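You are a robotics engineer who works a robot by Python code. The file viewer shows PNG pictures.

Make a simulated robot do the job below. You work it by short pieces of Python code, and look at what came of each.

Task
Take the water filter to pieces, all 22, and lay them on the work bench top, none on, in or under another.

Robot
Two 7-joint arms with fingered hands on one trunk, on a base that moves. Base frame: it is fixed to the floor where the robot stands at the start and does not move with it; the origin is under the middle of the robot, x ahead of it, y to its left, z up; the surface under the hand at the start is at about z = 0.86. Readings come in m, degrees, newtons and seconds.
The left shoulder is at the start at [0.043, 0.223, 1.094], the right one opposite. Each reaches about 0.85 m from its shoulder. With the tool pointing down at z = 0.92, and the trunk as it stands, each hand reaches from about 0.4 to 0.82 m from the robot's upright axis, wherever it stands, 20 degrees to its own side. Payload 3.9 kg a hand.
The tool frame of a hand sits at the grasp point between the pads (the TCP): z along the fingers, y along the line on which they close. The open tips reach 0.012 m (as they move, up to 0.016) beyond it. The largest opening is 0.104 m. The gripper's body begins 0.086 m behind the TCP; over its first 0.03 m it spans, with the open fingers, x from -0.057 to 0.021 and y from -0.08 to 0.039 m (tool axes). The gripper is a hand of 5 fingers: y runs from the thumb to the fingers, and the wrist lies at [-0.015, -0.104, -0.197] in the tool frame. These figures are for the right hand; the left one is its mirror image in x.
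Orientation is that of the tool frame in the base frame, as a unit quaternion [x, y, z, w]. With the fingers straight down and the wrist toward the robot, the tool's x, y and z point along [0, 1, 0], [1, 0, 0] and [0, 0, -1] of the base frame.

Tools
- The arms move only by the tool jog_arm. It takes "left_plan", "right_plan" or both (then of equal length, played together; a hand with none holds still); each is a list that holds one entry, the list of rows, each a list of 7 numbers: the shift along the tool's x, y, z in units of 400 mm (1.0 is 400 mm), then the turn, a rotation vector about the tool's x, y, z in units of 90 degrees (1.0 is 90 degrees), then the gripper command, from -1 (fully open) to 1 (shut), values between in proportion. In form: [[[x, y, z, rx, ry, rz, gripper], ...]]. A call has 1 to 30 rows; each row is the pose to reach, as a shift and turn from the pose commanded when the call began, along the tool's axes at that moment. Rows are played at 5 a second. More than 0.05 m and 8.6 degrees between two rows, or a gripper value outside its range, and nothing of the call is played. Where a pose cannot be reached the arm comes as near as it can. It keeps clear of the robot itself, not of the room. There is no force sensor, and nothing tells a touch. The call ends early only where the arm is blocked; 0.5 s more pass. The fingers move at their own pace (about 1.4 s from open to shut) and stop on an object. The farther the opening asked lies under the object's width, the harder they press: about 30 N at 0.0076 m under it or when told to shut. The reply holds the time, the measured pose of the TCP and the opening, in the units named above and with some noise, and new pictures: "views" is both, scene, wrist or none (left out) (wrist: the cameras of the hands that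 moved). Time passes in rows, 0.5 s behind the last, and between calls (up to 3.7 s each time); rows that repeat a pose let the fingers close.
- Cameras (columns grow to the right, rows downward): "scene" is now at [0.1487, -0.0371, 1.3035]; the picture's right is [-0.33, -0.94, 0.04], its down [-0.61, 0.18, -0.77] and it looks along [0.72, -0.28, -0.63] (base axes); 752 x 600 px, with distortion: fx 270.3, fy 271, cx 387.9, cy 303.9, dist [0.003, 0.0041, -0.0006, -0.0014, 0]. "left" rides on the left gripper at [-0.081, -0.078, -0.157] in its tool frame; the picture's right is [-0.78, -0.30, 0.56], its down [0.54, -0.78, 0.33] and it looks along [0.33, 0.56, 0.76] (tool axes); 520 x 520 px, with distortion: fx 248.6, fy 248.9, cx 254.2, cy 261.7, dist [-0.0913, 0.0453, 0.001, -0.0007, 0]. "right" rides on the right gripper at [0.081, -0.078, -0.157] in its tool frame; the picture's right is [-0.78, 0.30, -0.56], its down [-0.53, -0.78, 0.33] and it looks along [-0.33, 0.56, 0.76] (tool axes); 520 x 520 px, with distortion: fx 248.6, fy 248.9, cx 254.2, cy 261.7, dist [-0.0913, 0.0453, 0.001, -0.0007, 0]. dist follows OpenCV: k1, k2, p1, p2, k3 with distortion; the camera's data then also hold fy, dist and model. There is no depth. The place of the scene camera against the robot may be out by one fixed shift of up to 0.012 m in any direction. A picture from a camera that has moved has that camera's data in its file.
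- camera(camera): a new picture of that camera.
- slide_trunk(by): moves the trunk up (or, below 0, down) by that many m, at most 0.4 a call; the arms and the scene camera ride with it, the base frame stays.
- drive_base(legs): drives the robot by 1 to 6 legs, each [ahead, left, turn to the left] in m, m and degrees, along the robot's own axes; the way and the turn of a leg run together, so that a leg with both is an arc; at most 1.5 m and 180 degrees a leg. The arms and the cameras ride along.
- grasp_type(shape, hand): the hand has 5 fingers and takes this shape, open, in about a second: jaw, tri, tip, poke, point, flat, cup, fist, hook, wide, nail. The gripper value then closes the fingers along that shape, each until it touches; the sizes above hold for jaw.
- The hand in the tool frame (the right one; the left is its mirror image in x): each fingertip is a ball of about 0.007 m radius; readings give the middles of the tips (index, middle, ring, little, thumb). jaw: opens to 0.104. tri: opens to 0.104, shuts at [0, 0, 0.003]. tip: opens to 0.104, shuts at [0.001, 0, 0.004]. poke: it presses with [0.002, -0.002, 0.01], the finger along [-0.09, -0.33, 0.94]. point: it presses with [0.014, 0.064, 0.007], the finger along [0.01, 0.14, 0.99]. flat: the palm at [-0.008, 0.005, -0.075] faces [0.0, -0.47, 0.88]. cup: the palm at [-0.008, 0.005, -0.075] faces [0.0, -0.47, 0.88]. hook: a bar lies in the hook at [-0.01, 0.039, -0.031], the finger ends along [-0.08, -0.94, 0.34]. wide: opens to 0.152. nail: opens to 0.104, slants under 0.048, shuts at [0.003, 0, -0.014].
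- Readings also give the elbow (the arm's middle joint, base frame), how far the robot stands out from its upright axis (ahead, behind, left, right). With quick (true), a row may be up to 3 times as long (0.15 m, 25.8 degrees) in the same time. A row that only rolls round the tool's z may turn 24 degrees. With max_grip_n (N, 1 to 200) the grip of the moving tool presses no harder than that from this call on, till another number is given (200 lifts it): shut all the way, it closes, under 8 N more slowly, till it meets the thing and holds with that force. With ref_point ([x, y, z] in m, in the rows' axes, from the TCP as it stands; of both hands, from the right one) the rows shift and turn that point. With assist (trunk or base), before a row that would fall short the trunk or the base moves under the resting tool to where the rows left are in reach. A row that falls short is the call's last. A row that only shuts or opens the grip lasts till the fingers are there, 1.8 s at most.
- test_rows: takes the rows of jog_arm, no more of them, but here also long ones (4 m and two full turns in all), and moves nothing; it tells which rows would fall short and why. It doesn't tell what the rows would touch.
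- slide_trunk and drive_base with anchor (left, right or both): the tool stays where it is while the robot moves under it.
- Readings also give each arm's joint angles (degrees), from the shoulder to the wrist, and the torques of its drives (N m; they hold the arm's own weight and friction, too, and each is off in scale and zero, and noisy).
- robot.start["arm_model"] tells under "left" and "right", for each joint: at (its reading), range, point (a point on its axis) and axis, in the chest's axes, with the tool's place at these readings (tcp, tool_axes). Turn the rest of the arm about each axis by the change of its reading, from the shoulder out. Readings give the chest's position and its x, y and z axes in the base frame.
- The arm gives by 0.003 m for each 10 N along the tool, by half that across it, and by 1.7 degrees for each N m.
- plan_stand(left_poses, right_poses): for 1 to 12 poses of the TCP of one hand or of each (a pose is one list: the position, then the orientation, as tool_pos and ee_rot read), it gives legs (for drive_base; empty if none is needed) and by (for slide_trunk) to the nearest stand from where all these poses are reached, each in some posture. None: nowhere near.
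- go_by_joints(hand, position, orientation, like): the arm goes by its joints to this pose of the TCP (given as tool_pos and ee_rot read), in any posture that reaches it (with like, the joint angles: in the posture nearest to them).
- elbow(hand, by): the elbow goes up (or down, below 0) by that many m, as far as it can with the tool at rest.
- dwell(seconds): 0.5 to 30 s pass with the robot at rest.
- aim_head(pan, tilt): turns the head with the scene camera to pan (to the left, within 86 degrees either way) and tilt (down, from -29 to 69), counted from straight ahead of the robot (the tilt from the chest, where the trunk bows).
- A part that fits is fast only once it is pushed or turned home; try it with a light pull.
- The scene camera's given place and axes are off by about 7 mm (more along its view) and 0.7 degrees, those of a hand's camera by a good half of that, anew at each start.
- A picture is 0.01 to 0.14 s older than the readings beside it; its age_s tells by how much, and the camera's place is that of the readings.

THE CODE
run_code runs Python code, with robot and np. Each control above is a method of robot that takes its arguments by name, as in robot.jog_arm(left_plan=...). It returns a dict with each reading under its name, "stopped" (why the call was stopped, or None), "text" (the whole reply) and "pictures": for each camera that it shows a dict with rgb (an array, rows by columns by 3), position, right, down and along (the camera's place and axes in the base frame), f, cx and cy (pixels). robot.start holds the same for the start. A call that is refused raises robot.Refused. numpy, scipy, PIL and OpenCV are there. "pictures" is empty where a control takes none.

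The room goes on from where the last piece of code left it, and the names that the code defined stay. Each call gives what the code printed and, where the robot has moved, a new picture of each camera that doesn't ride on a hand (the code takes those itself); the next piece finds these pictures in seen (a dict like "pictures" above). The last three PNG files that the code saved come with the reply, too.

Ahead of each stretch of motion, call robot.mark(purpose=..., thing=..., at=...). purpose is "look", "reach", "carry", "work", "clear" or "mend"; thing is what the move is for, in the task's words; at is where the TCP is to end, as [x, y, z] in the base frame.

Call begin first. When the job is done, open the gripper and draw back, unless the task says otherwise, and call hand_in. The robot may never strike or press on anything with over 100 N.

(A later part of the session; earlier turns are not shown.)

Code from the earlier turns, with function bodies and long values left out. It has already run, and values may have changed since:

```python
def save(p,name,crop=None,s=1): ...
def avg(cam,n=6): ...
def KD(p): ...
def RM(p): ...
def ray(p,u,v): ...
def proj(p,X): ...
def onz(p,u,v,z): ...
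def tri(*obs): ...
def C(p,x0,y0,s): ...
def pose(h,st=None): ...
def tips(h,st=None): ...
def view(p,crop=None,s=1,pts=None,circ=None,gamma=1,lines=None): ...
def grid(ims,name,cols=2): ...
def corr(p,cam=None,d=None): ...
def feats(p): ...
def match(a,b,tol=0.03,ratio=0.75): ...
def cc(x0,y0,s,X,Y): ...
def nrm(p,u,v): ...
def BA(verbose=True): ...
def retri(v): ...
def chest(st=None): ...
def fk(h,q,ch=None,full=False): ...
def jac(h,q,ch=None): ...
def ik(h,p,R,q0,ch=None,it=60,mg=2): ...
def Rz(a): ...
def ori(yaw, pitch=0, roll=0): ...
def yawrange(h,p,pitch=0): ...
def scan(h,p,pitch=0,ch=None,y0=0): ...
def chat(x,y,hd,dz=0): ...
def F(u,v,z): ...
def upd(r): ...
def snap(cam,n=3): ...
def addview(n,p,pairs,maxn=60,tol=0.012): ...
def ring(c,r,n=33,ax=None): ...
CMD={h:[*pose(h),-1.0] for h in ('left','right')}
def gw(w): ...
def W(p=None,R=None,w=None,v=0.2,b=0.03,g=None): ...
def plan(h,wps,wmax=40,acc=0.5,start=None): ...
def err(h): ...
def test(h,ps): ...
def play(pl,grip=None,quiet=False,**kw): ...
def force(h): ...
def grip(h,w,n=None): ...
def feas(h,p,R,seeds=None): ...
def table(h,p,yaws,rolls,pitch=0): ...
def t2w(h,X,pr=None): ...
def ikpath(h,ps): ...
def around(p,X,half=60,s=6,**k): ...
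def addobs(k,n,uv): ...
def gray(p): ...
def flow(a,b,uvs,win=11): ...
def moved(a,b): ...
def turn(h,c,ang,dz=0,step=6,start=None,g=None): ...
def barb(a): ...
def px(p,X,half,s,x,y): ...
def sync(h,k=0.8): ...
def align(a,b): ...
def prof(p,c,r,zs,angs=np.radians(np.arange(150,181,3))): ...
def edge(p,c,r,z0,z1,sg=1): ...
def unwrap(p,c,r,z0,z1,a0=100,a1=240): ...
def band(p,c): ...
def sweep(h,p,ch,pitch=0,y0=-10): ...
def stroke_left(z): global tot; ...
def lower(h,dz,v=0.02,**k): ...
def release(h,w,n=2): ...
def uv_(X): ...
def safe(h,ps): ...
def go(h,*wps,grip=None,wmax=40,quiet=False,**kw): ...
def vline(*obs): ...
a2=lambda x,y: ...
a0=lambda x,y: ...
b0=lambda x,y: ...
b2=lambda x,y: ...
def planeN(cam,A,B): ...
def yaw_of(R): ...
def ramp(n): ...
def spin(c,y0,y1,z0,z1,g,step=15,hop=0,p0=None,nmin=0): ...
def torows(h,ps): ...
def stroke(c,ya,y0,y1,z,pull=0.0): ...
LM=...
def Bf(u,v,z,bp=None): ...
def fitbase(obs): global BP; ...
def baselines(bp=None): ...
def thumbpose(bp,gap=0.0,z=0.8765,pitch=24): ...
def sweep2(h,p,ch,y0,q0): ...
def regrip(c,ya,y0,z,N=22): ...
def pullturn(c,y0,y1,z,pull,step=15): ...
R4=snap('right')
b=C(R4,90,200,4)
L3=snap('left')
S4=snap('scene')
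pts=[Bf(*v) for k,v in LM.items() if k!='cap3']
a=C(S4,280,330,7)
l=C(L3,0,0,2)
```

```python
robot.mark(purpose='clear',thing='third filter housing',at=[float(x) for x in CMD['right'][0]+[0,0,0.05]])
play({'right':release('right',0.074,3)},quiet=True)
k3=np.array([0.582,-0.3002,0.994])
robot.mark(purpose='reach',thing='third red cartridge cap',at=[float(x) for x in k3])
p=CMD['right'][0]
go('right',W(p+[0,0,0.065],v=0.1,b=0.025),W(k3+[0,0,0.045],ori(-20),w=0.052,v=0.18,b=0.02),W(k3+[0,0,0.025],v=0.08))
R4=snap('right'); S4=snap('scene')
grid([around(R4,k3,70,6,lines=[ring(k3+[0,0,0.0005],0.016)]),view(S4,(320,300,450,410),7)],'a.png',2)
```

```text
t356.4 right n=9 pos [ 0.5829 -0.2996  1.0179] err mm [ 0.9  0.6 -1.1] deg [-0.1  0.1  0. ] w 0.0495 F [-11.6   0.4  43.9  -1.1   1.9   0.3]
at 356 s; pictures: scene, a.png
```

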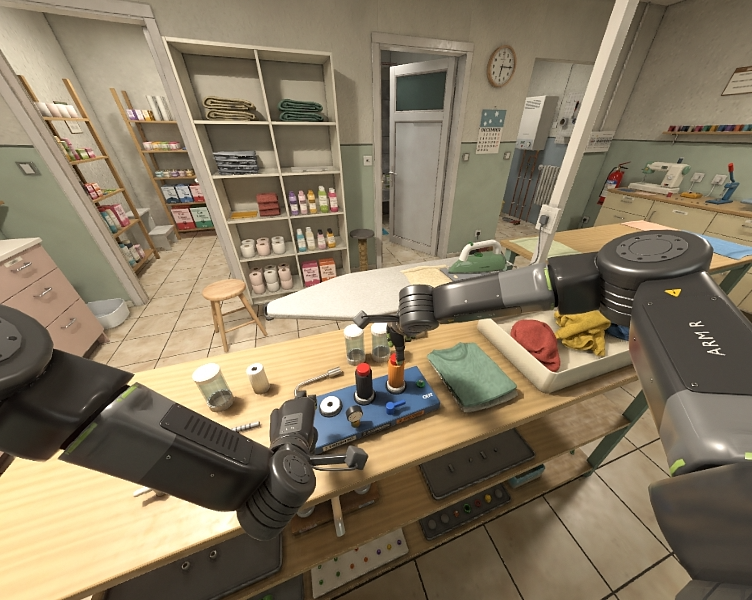

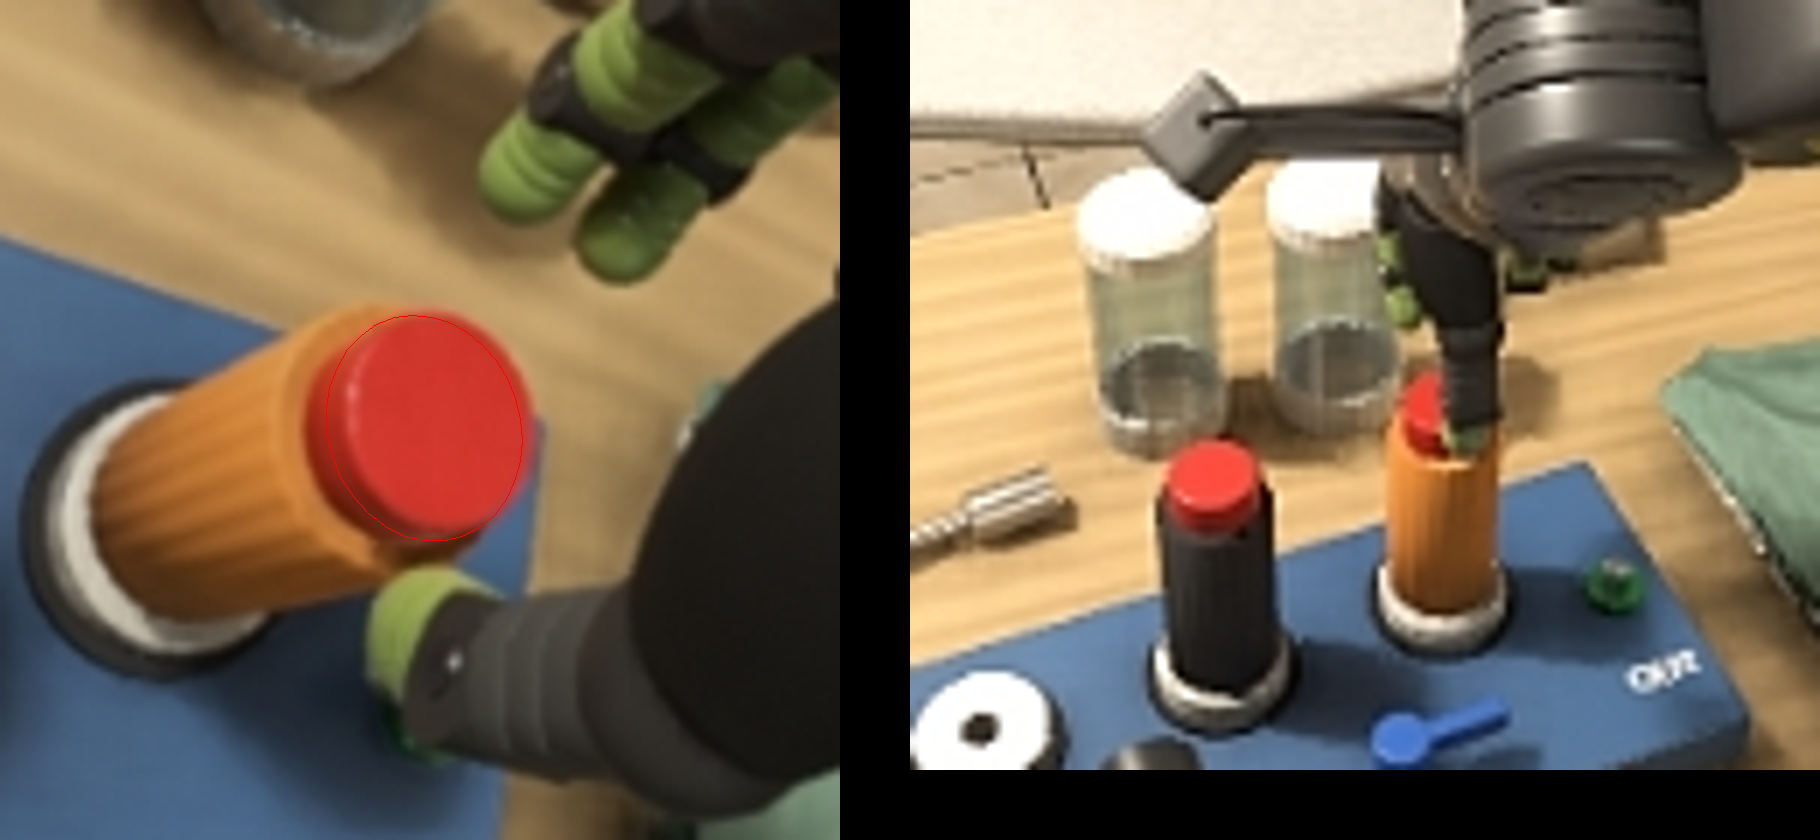

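```python
o=px(R4,k3,70,6,438,418); print(onz(*o,0.9955),tri(o,l(852,130),a(818,194)))
k3=np.array([0.5825,-0.3012,0.9945])
go('right',W(k3,v=0.06))
grip('right',0.0,20)
robot.mark(purpose='work',thing='third red cartridge cap',at=[float(x) for x in k3+[0,0,0.02]])
lower('right',-0.018,v=0.025)
R4=snap('right'); S4=snap('scene')
grid([around(R4,k3,70,6),view(S4,(320,300,450,410),7)],'a.png',2)
```

```text
[ 0.5831 -0.3012  0.9955] (array([ 0.5829, -0.3009,  0.9956]), [0.0002, 0.0001, 0.0003])
t357.5 right n=3 pos [ 0.5805 -0.3001  0.994 ] err mm [-2.   1.1 -0.5] deg [-0.2  0.   0. ] w 0.0511 F [-11.8  -0.6  44.3  -0.6   1.8   0.5]
t359.0 right n=1 pos [ 0.581  -0.3     0.9939] err mm [-1.5  1.2 -0.6] deg [-0.1 -0.1  0. ] w 0.0251 F [-10.    0.7  41.5  -0.8   2.    0.3]
t360.4 right n=4 pos [ 0.5808 -0.3006  1.0112] err mm [-1.7  0.6 -1.3] deg [-0.2  0.   0. ] w 0.0215 F [-10.2   1.7  44.1  -1.1   2.3   0.1]
at 360 s; pictures: scene, a.png
```

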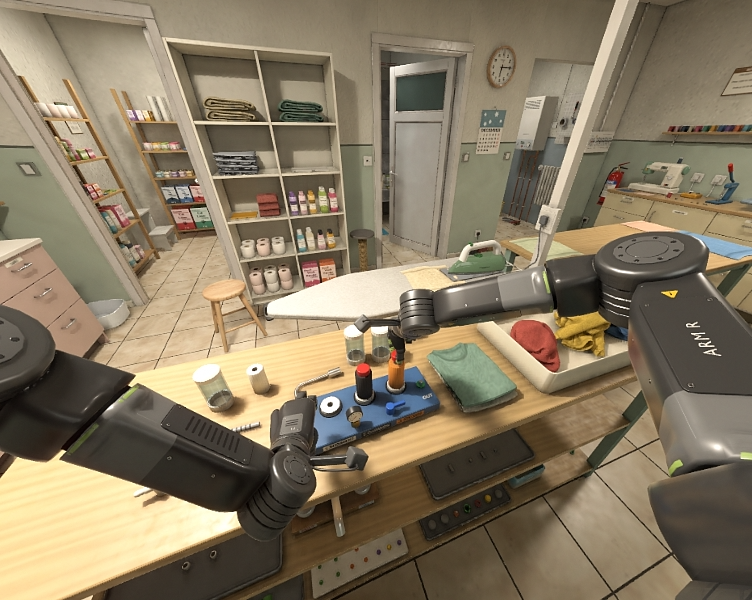

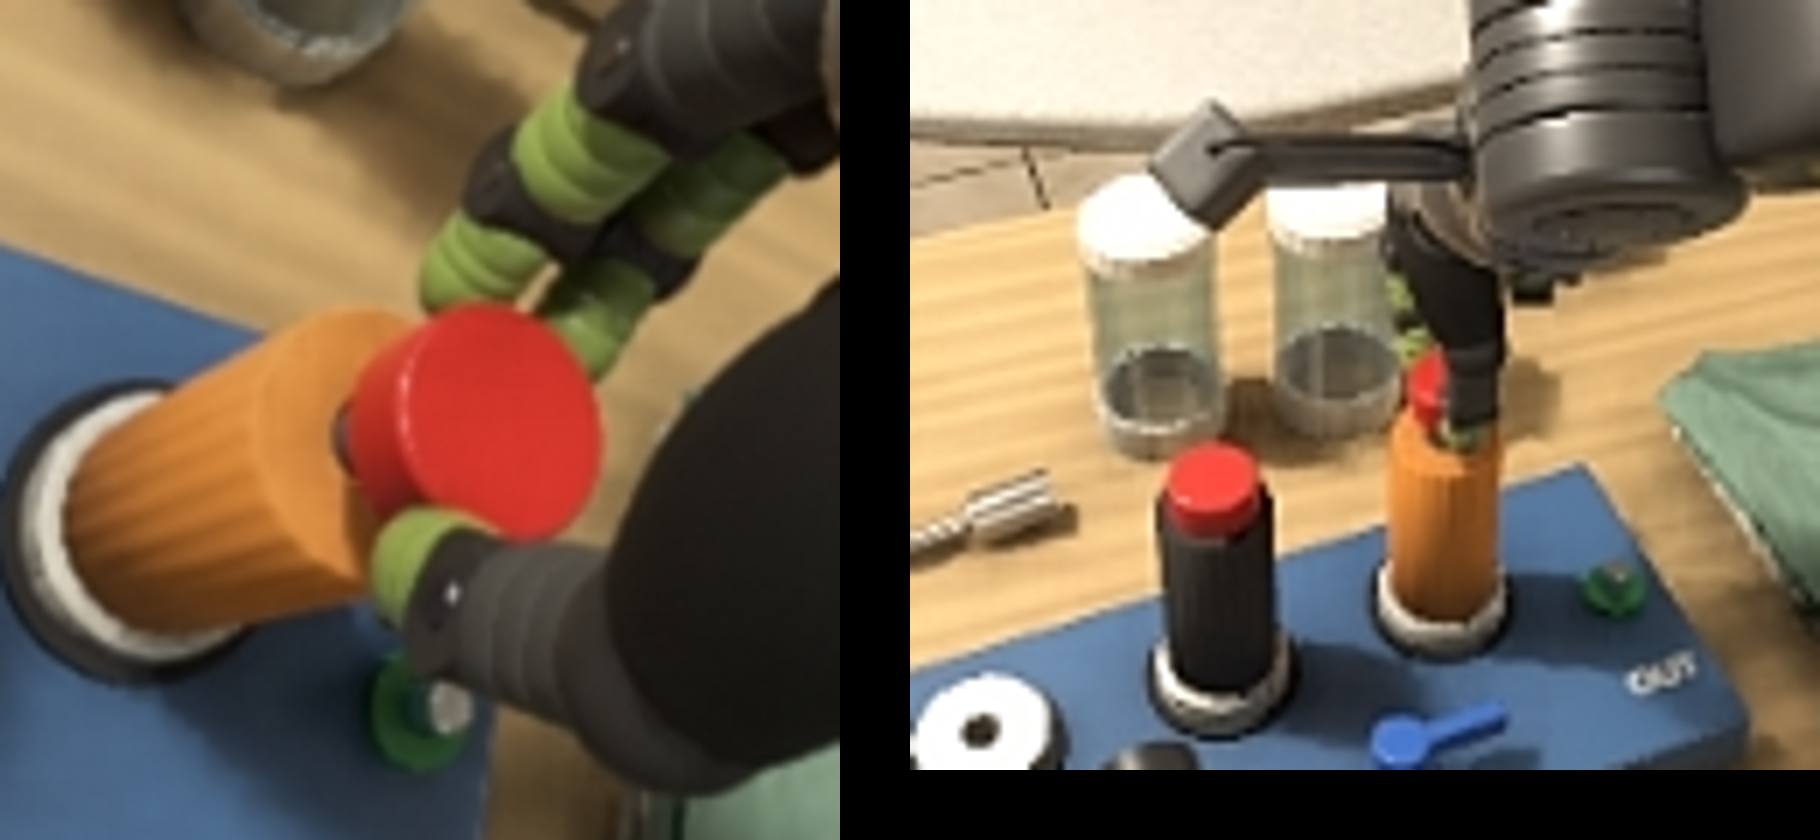

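```python
tg=F(0.168,-0.178,0.8745)
robot.mark(purpose='carry',thing='third red cartridge cap',at=[float(x) for x in tg])
p=CMD['right'][0]
go('right',W(p+[0,0,0.012],v=0.1,b=0.01),W(F(0.13,-0.18,1.0),ori(-28),v=0.18,b=0.05),W(tg+[0,0,0.02],ori(-28),v=0.15,b=0.012),W(tg,v=0.03),grip=12)
R4=snap('right'); S4=snap('scene')
grid([around(R4,tg,70,6),view(S4,(340,290,470,400),7)],'a.png',2); print(tips('right'))
```

```text
t363.0 right n=11 pos [ 0.6985 -0.4175  0.8739] err mm [ 0.1  1.7 -0.6] deg [ 0.1 -0.2 -0.2] w 0.0226 F [-47.5  15.2  59.   -2.9  -4.8  -0.5]
[[ 0.7178 -0.4174  0.8687]
 [ 0.7098 -0.434   0.8707]
 [ 0.683  -0.4378  0.9397]
 [ 0.6764 -0.4475  0.9447]
 [ 0.6795 -0.4069  0.8709]]
at 363 s; pictures: scene, a.png
```

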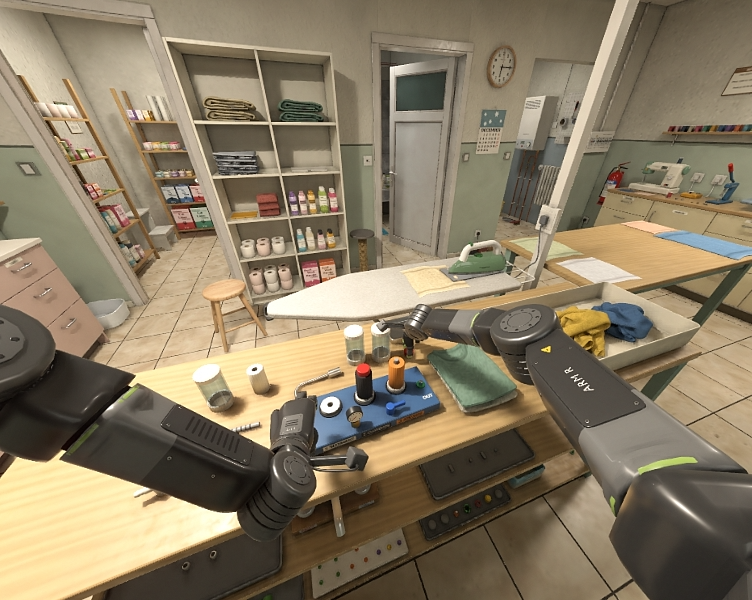

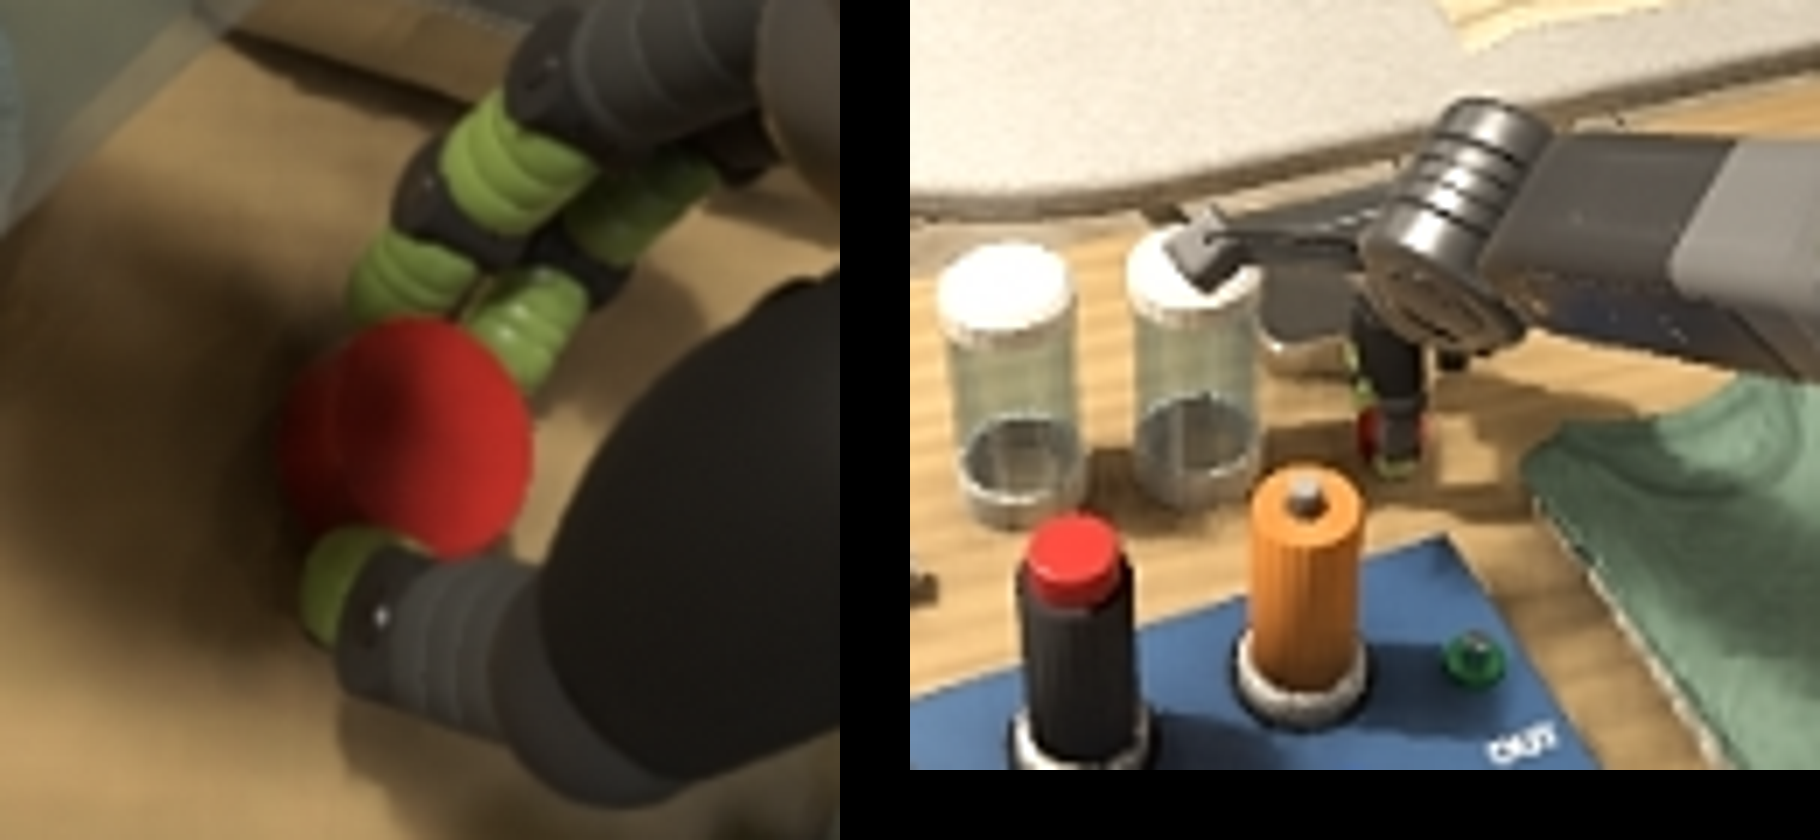

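```python
robot.mark(purpose='clear',thing='third red cartridge cap',at=[float(x) for x in CMD['right'][0]+[0,0,0.05]])
play({'right':release('right',0.044,2)},quiet=True)
k3=np.array([0.5835,-0.3012,0.977])
robot.mark(purpose='reach',thing='orange cartridge',at=[float(x) for x in k3])
p=CMD['right'][0]
go('right',W(p+[0,0,0.05],v=0.12,b=0.02),W(F(0.12,-0.16,1.02),v=0.2,b=0.04),W(k3+[0,0,0.045],ori(-20),w=0.06,v=0.18,b=0.015),W(k3,v=0.07))
grip('right',0.0,14)
robot.mark(purpose='carry',thing='orange cartridge',at=[float(x) for x in F(0.183,-0.255,0.938)])
lower('right',-0.025,v=0.04)
R4=snap('right'); S4=snap('scene')
grid([around(R4,k3,70,6),view(S4,(340,290,470,400),7)],'a.png',2)
```

```text
t367.3 right n=12 pos [ 0.5832 -0.302   0.9752] err mm [-0.3 -0.8 -1.8] deg [ 0.2 -0.3 -0.1] w 0.0587 F [-7.   0.7 42.9 -0.9  2.8  0.4]
t368.9 right n=1 pos [ 0.583  -0.3018  0.9753] err mm [-0.5 -0.6 -1.7] deg [ 0.4 -0.3 -0.1] w 0.0348 F [-8.1  0.4 42.8 -0.9  2.4  0.4]
t370.1 right n=4 pos [ 0.5834 -0.3014  1.0016] err mm [-0.1 -0.2 -0.4] deg [ 0.4 -0.3 -0.1] w 0.0336 F [-8.5  0.3 44.  -0.9  2.6  0.3]
at 370 s; pictures: scene, a.png
```

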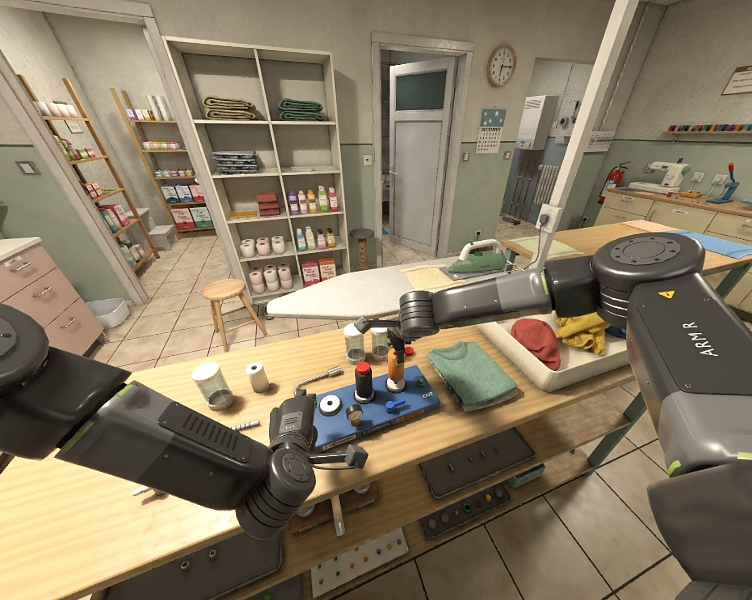

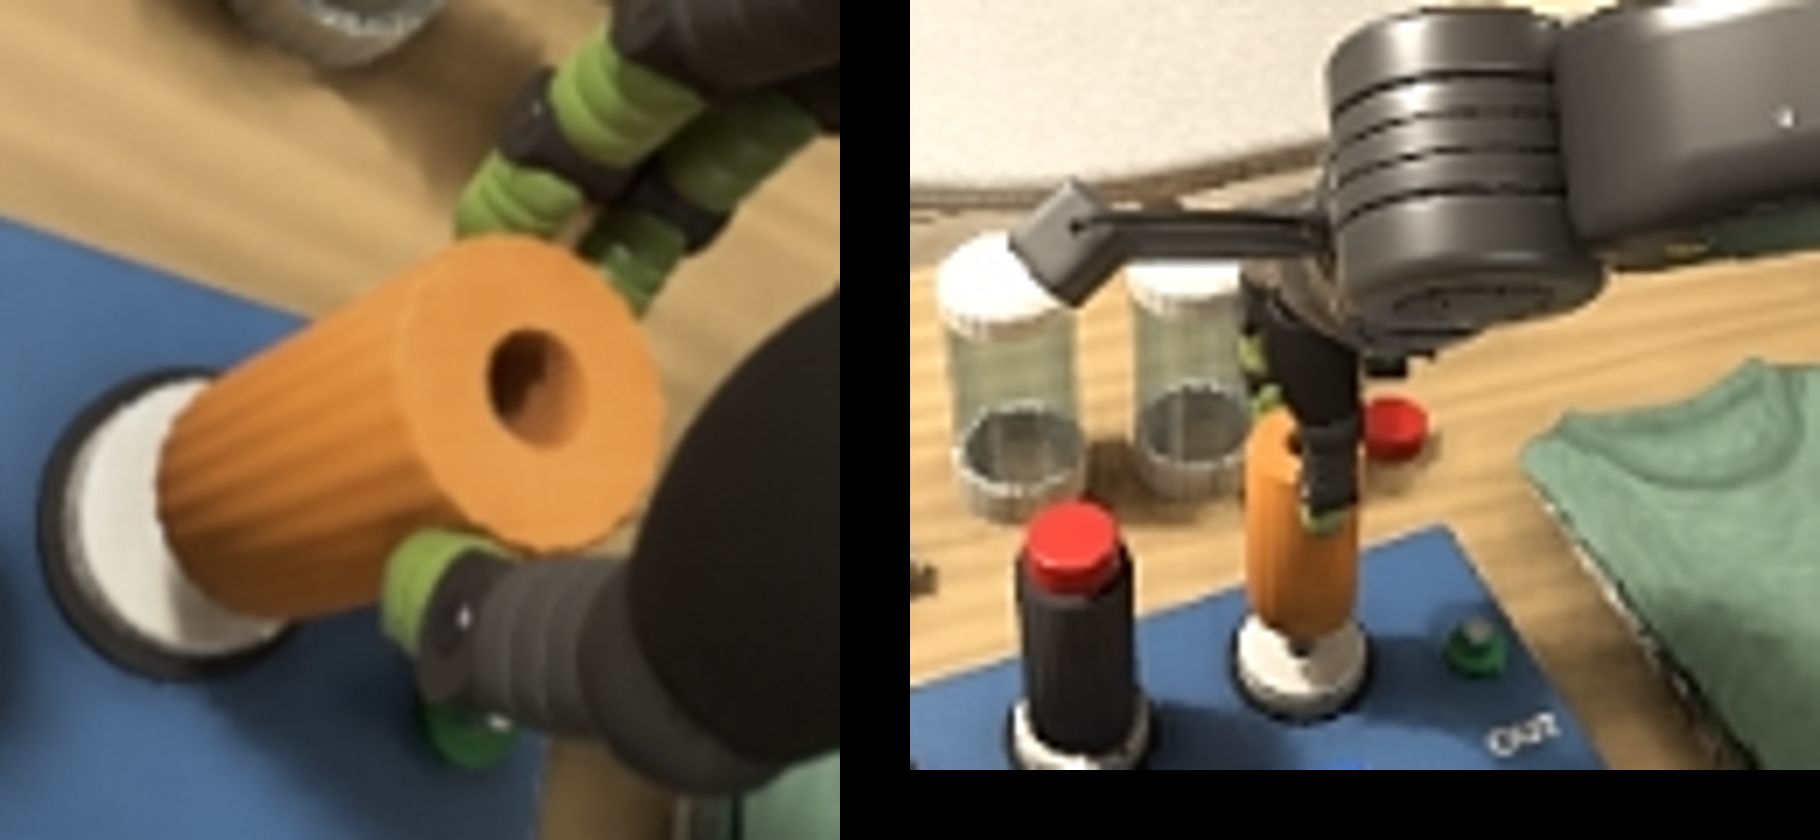

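```python
tg=F(0.183,-0.243,0.9365)
p=CMD['right'][0]
go('right',W(np.r_[p[:2],1.088],v=0.09,b=0.012),W(tg+[-0.02,0.01,0.11],ori(-35),v=0.18,b=0.05),W(tg+[0,0,0.02],v=0.15,b=0.012),W(tg,v=0.03))
R4=snap('right'); S4=snap('scene')
grid([around(R4,tg-[0,0,0.03],80,5.2),view(S4,(340,290,470,400),7)],'a.png',2)
```

```text
t373.7 right n=16 pos [ 0.6973 -0.4862  0.9348] err mm [-0.9 -0.3 -1.7] deg [ 0.3 -0.3  0.2] w 0.0336 F [-49.5  20.8  54.1  -3.5  -5.7  -0.3]
at 374 s; pictures: scene, a.png
```

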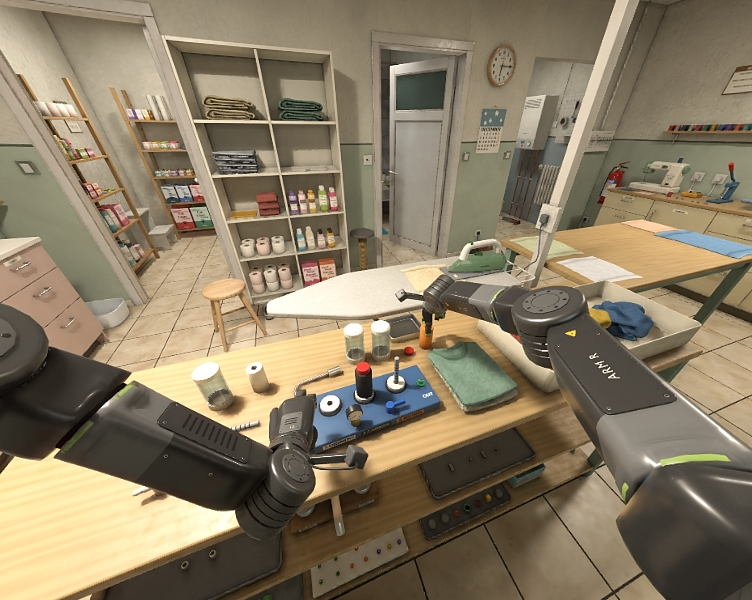

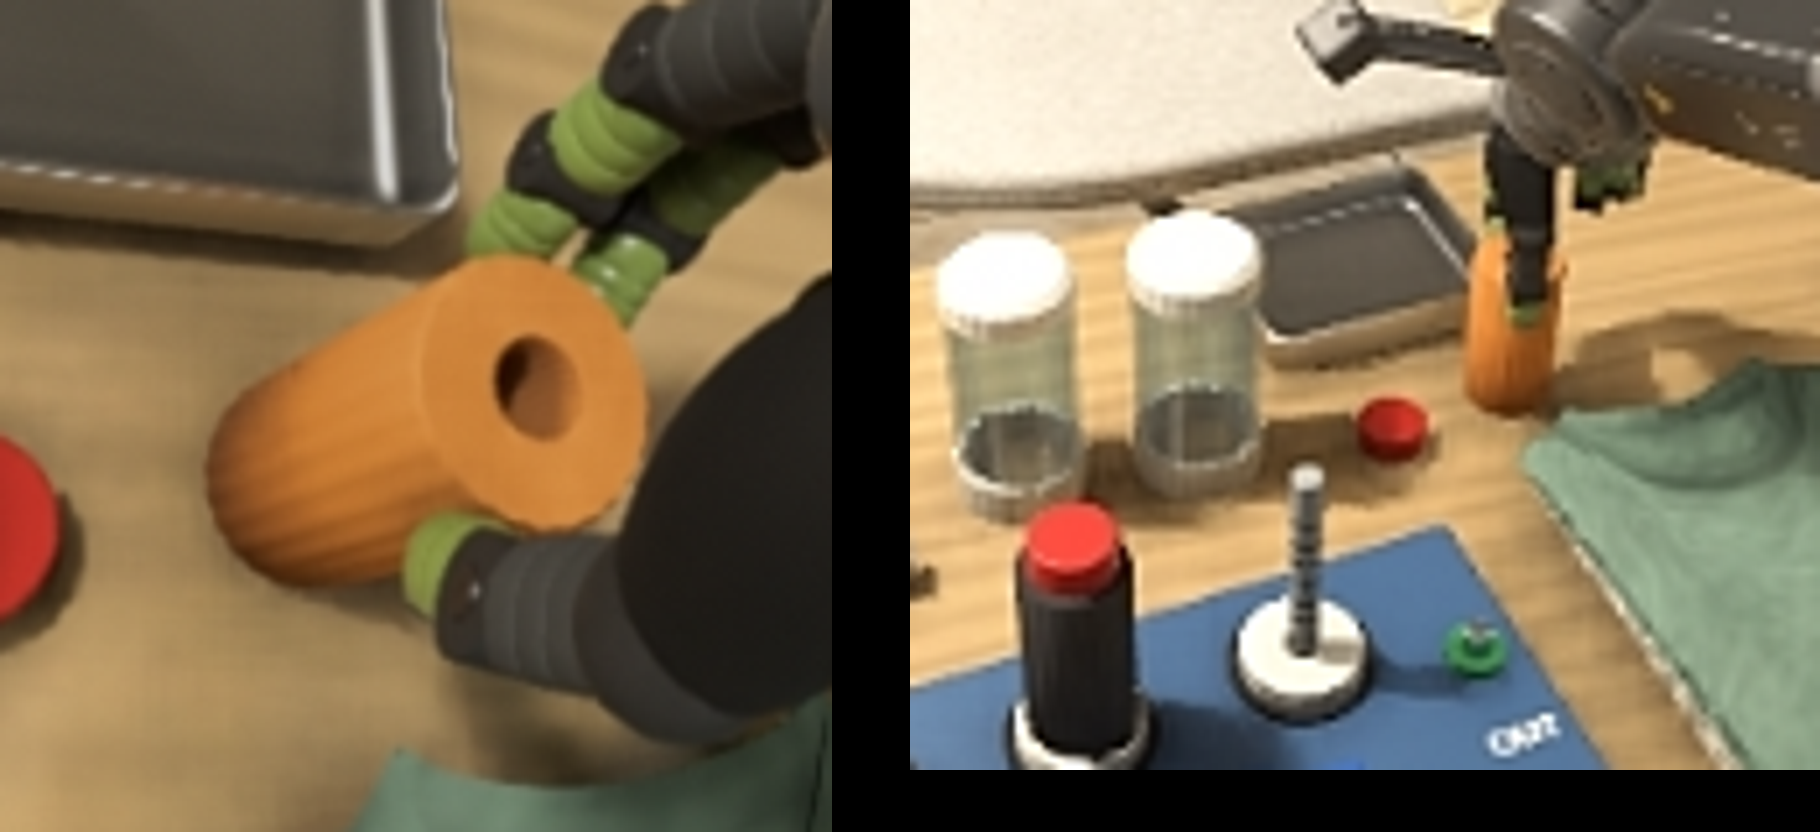

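```python
robot.mark(purpose='clear',thing='orange cartridge',at=[float(x) for x in CMD['right'][0]+[0,0,0.06]])
play({'right':release('right',0.058,2)},quiet=True)
k2=np.array([0.5925,-0.2117,0.9945])
robot.mark(purpose='reach',thing='second red cartridge cap',at=[float(x) for x in k2])
p=CMD['right'][0]
pr=plan('right',[W(p+[0,0,0.06],v=0.1,b=0.025),W(F(0.03,-0.27,1.0),ori(-10),v=0.18)])
p=CMD['left'][0]
pl_=plan('left',[W(p+[0.02,-0.03,0.06],ori(-20,10),v=0.15,b=0.04),W(k2+[0,0,0.045],ori(-25),w=0.052,v=0.18,b=0.015),W(k2+[0,0,0.024],v=0.08)])
safe('right',pr); safe('left',pl_)
play({'right':pr,'left':pl_},grip=20)
R4=snap('right'); S4=snap('scene'); L4=snap('left')
grid([around(L4,k2,70,6,lines=[ring(k2+[0,0,0.001],0.016)],gamma=1.8),view(S4,(300,290,470,440),5.4)],'a.png',2)
view(R4,None,2,pts=[Bf(*v) for k,v in LM.items() if k!='cap3']).save('b.png')
```

```text
t378.2 right n=8 pos [ 0.5424 -0.4777  0.9987] err mm [-0.7 -0.5 -1.3] deg [ 0.1 -0.1 -0.3] w 0.0588 F [-3.4  4.9 36.6 -1.5  2.9 -0.5]
t378.2 left n=8 pos [ 0.5933 -0.2121  1.0206] err mm [ 0.8 -0.4  2.1] deg [-0.4  0.2  0.1] w 0.0515 F [-13.6  12.7  46.9   2.7  -3.1   0.8]
at 378 s; pictures: scene, a.png, b.png
```

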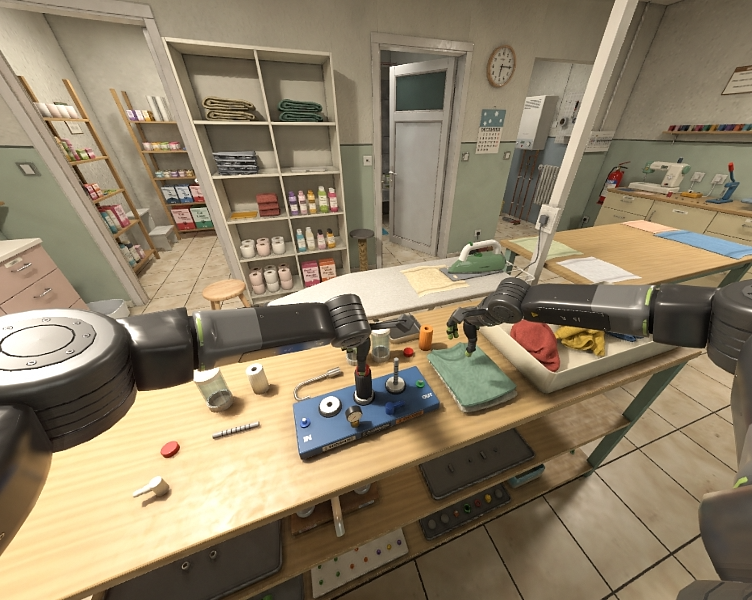

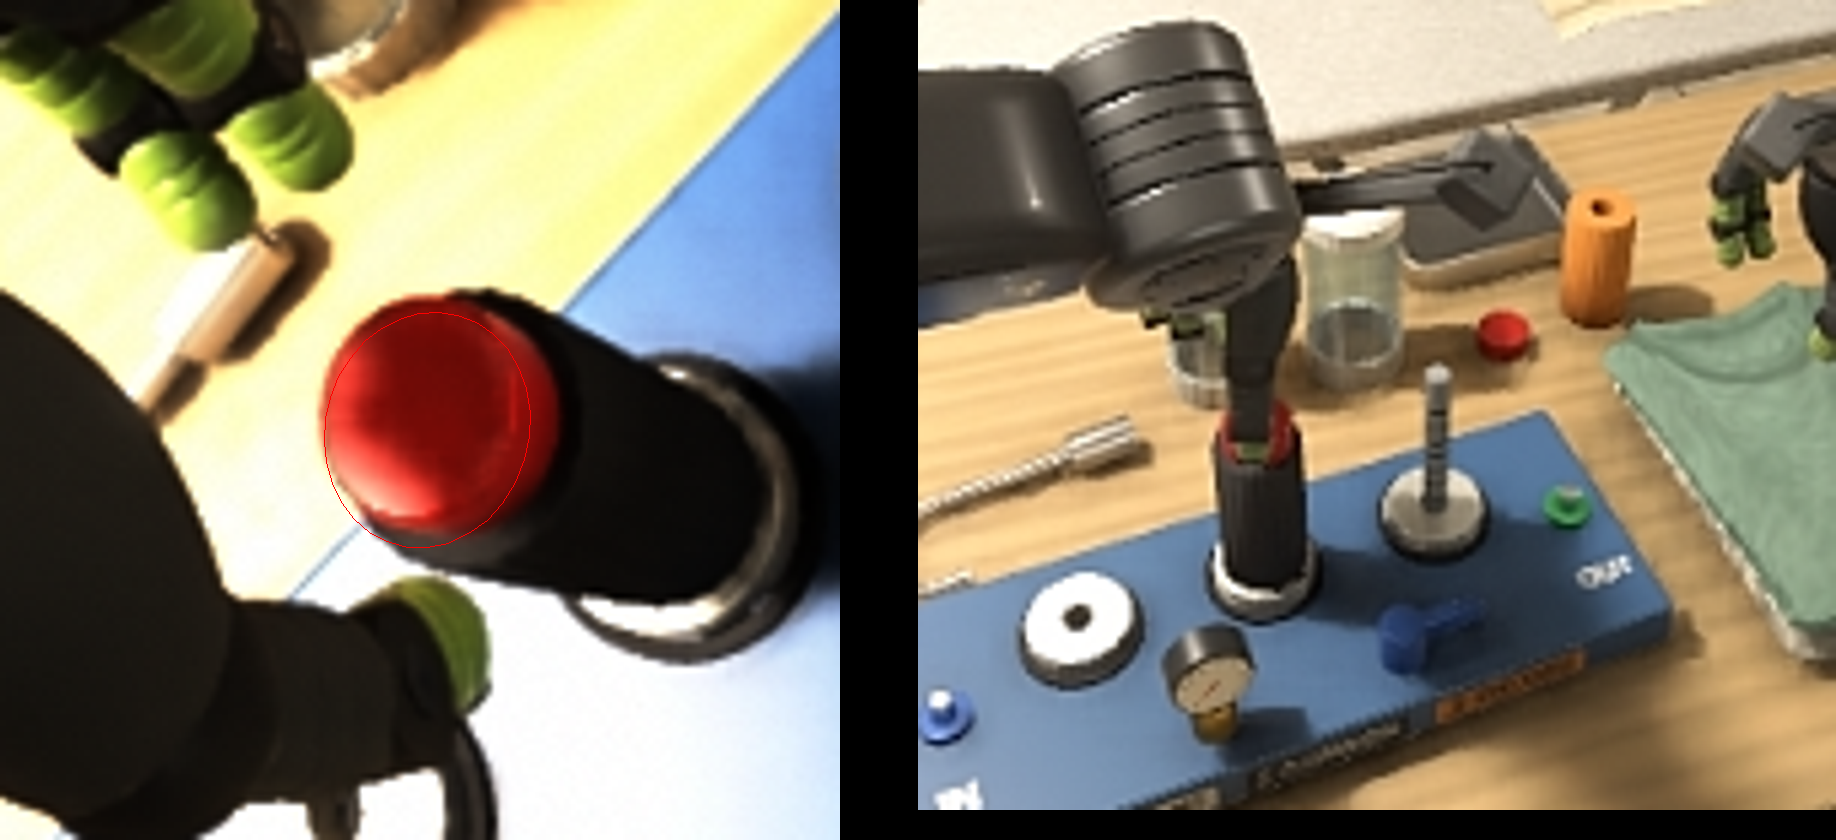

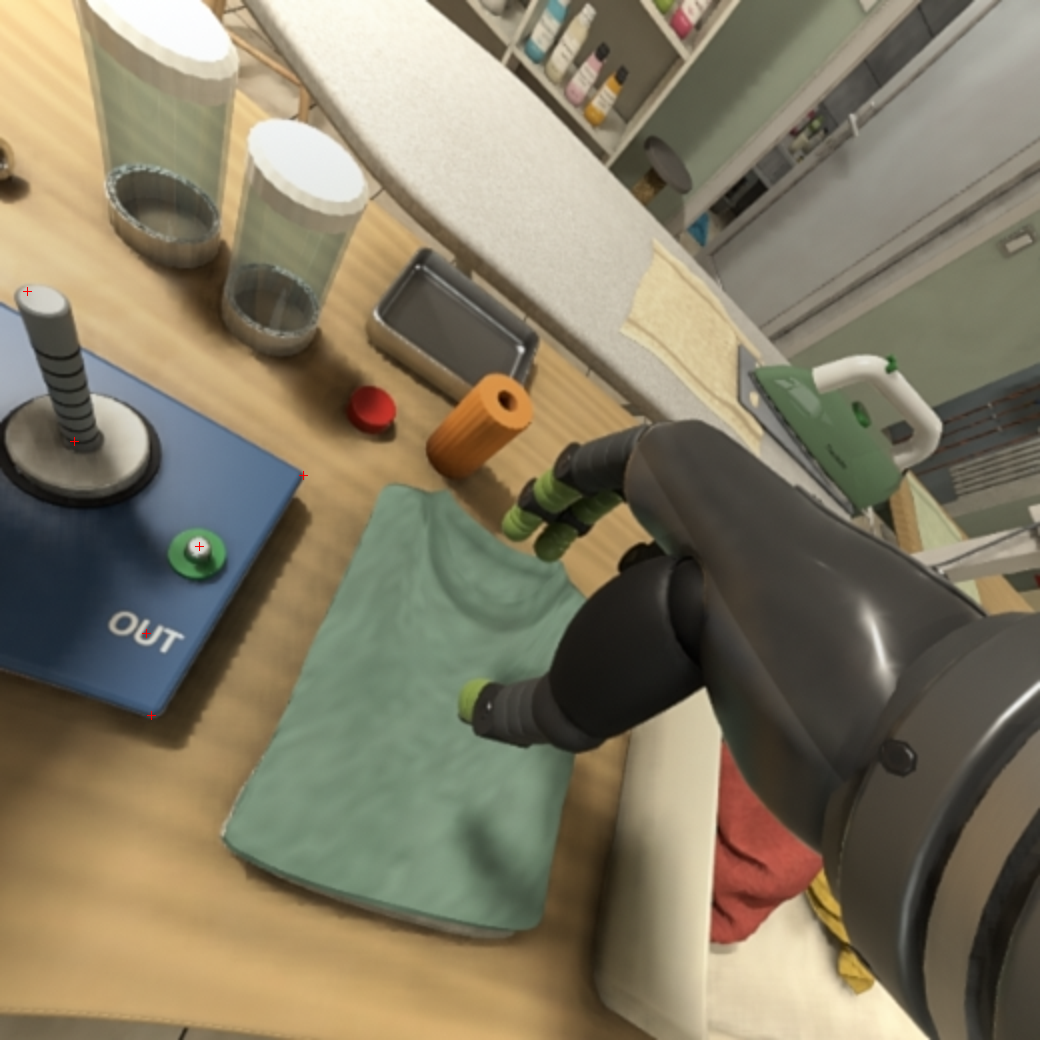

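```python
o=px(L4,k2,70,6,421,409); X=onz(*o,0.9955); print(X,tri(o,l(682,275),a(584,268)))
k2=np.array([X[0]-0.0005,X[1],0.9935])
go('left',W(k2,v=0.06))
grip('left',0.0,20)
robot.mark(purpose='work',thing='second red cartridge cap',at=[float(x) for x in k2+[0,0,0.02]])
lower('left',-0.018,v=0.025)
L4=snap('left'); S4=snap('scene')
grid([around(L4,k2,70,6,gamma=1.8),view(S4,(300,290,470,440),5.4)],'a.png',2)
for uv,z_ in [((0.03,0.52),0.874),((0.115,0.47),0.938),((0.115,0.47),1.05),((-0.04,0.57),0.89)]:
    print(uv,scan('left',F(*uv,z_),y0=10)[0])
```

```text
[ 0.5944 -0.2133  0.9955] (array([ 0.5938, -0.2129,  0.995 ]), [0.0009, 0.0008, 0.0015])
t379.3 left n=3 pos [ 0.5949 -0.2122  0.9941] err mm [1.  1.1 0.6] deg [-0.3  0.3  0.3] w 0.0515 F [-4.5  2.1 44.   4.4 -1.4  0.8]
t381.3 left n=1 pos [ 0.5947 -0.2126  0.994 ] err mm [0.8 0.7 0.5] deg [-0.4  0.2  0.3] w 0.0233 F [-7.2  6.9 45.8  3.7 -1.6  0.4]
t382.6 left n=4 pos [ 0.5924 -0.2139  1.0132] err mm [-1.5 -0.6  1.7] deg [-0.4  0.2  0.3] w 0.0232 F [-5.   5.3 46.3  4.5 -1.3  0.5]
(0.03, 0.52) [[-20, 100]]
(0.115, 0.47) [[-10, 60]]
(0.115, 0.47) [[-10, 70]]
(-0.04, 0.57) [[-20, 130]]
at 383 s; pictures: scene, a.png
```

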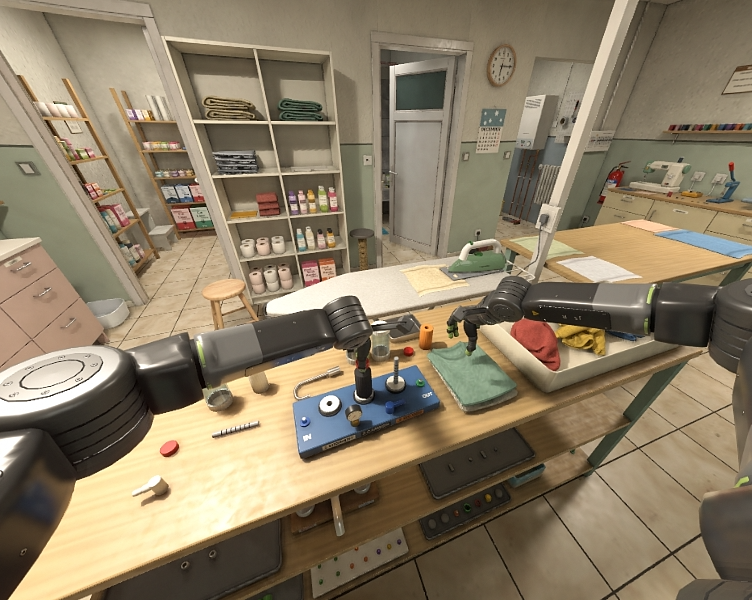

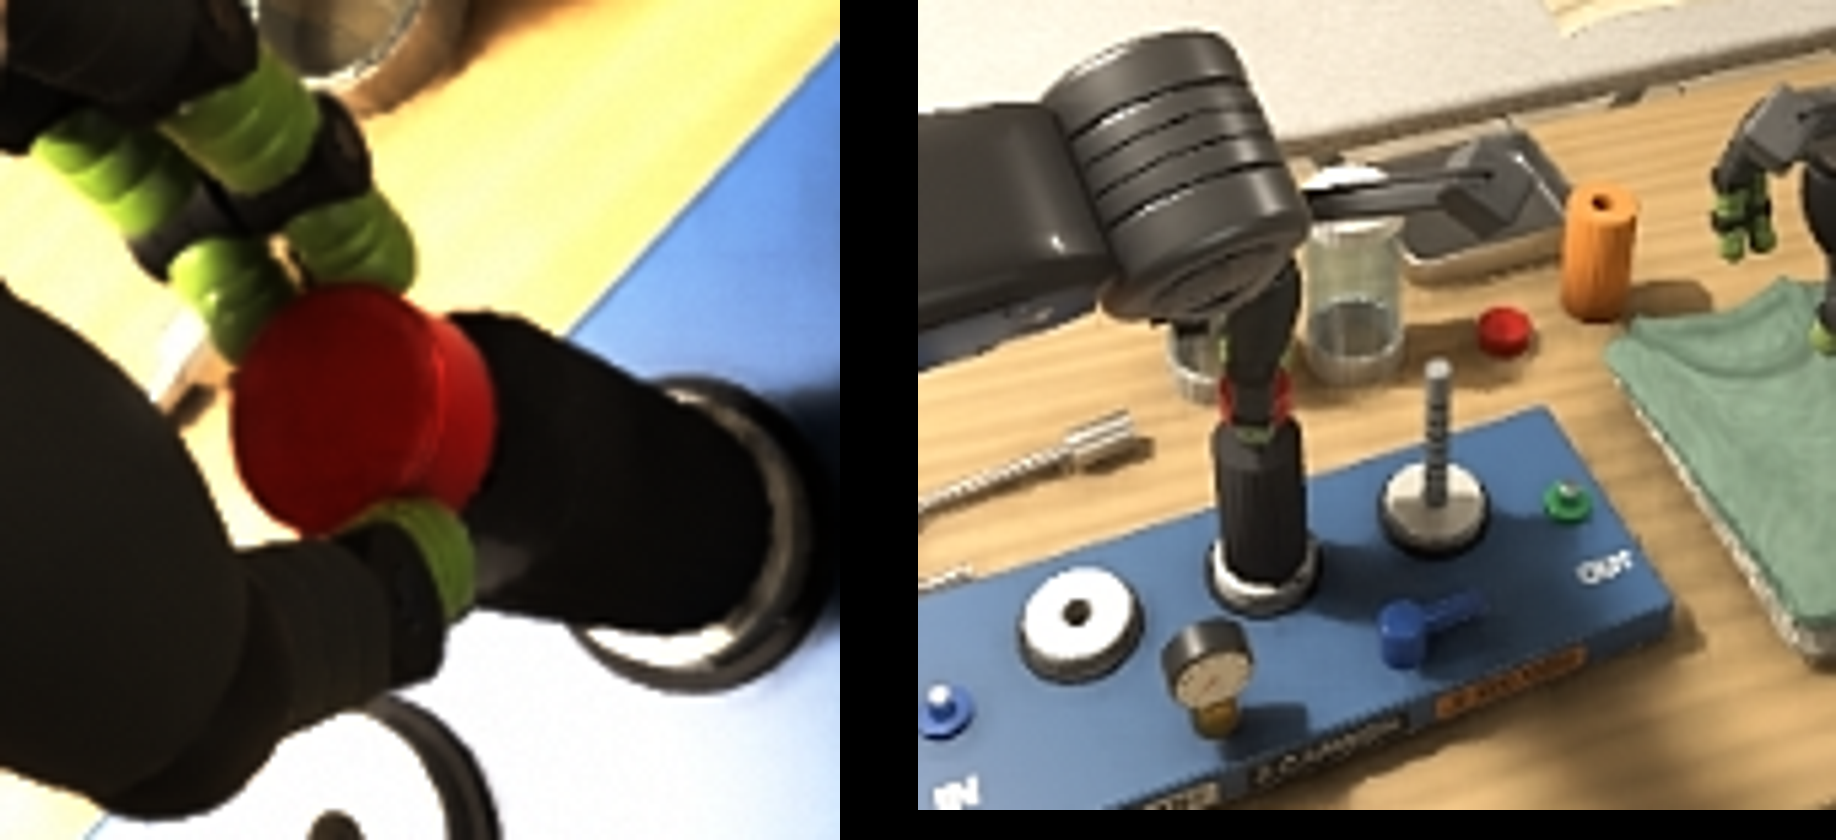

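```python
tg=F(0.025,0.525,0.874)
robot.mark(purpose='carry',thing='second red cartridge cap',at=[float(x) for x in tg])
p=CMD['left'][0]
go('left',W(p+[0,0,0.012],v=0.1,b=0.01),W(F(0.015,0.46,1.0),ori(8),v=0.24,b=0.07),W(tg+[0,0,0.025],ori(10),v=0.16,b=0.015),W(tg,v=0.03),grip=12)
L4=snap('left'); S4=snap('scene')
grid([around(L4,tg,70,6,gamma=2),view(S4,(60,340,300,540),4)],'a.png',2); print(tips('left'))
```

```text
t387.3 left n=18 pos [0.7175 0.2973 0.873 ] err mm [-2.2 -0.6 -1. ] deg [-0.2 -0.   0.3] w 0.0242 F [ 5.7  0.9 37.2  1.4  5.7 -1. ]
[[0.7359 0.2917 0.8691]
 [0.7342 0.3094 0.8687]
 [0.7092 0.3227 0.9393]
 [0.7055 0.3331 0.9433]
 [0.6956 0.293  0.8703]]
at 387 s; pictures: scene, a.png
```

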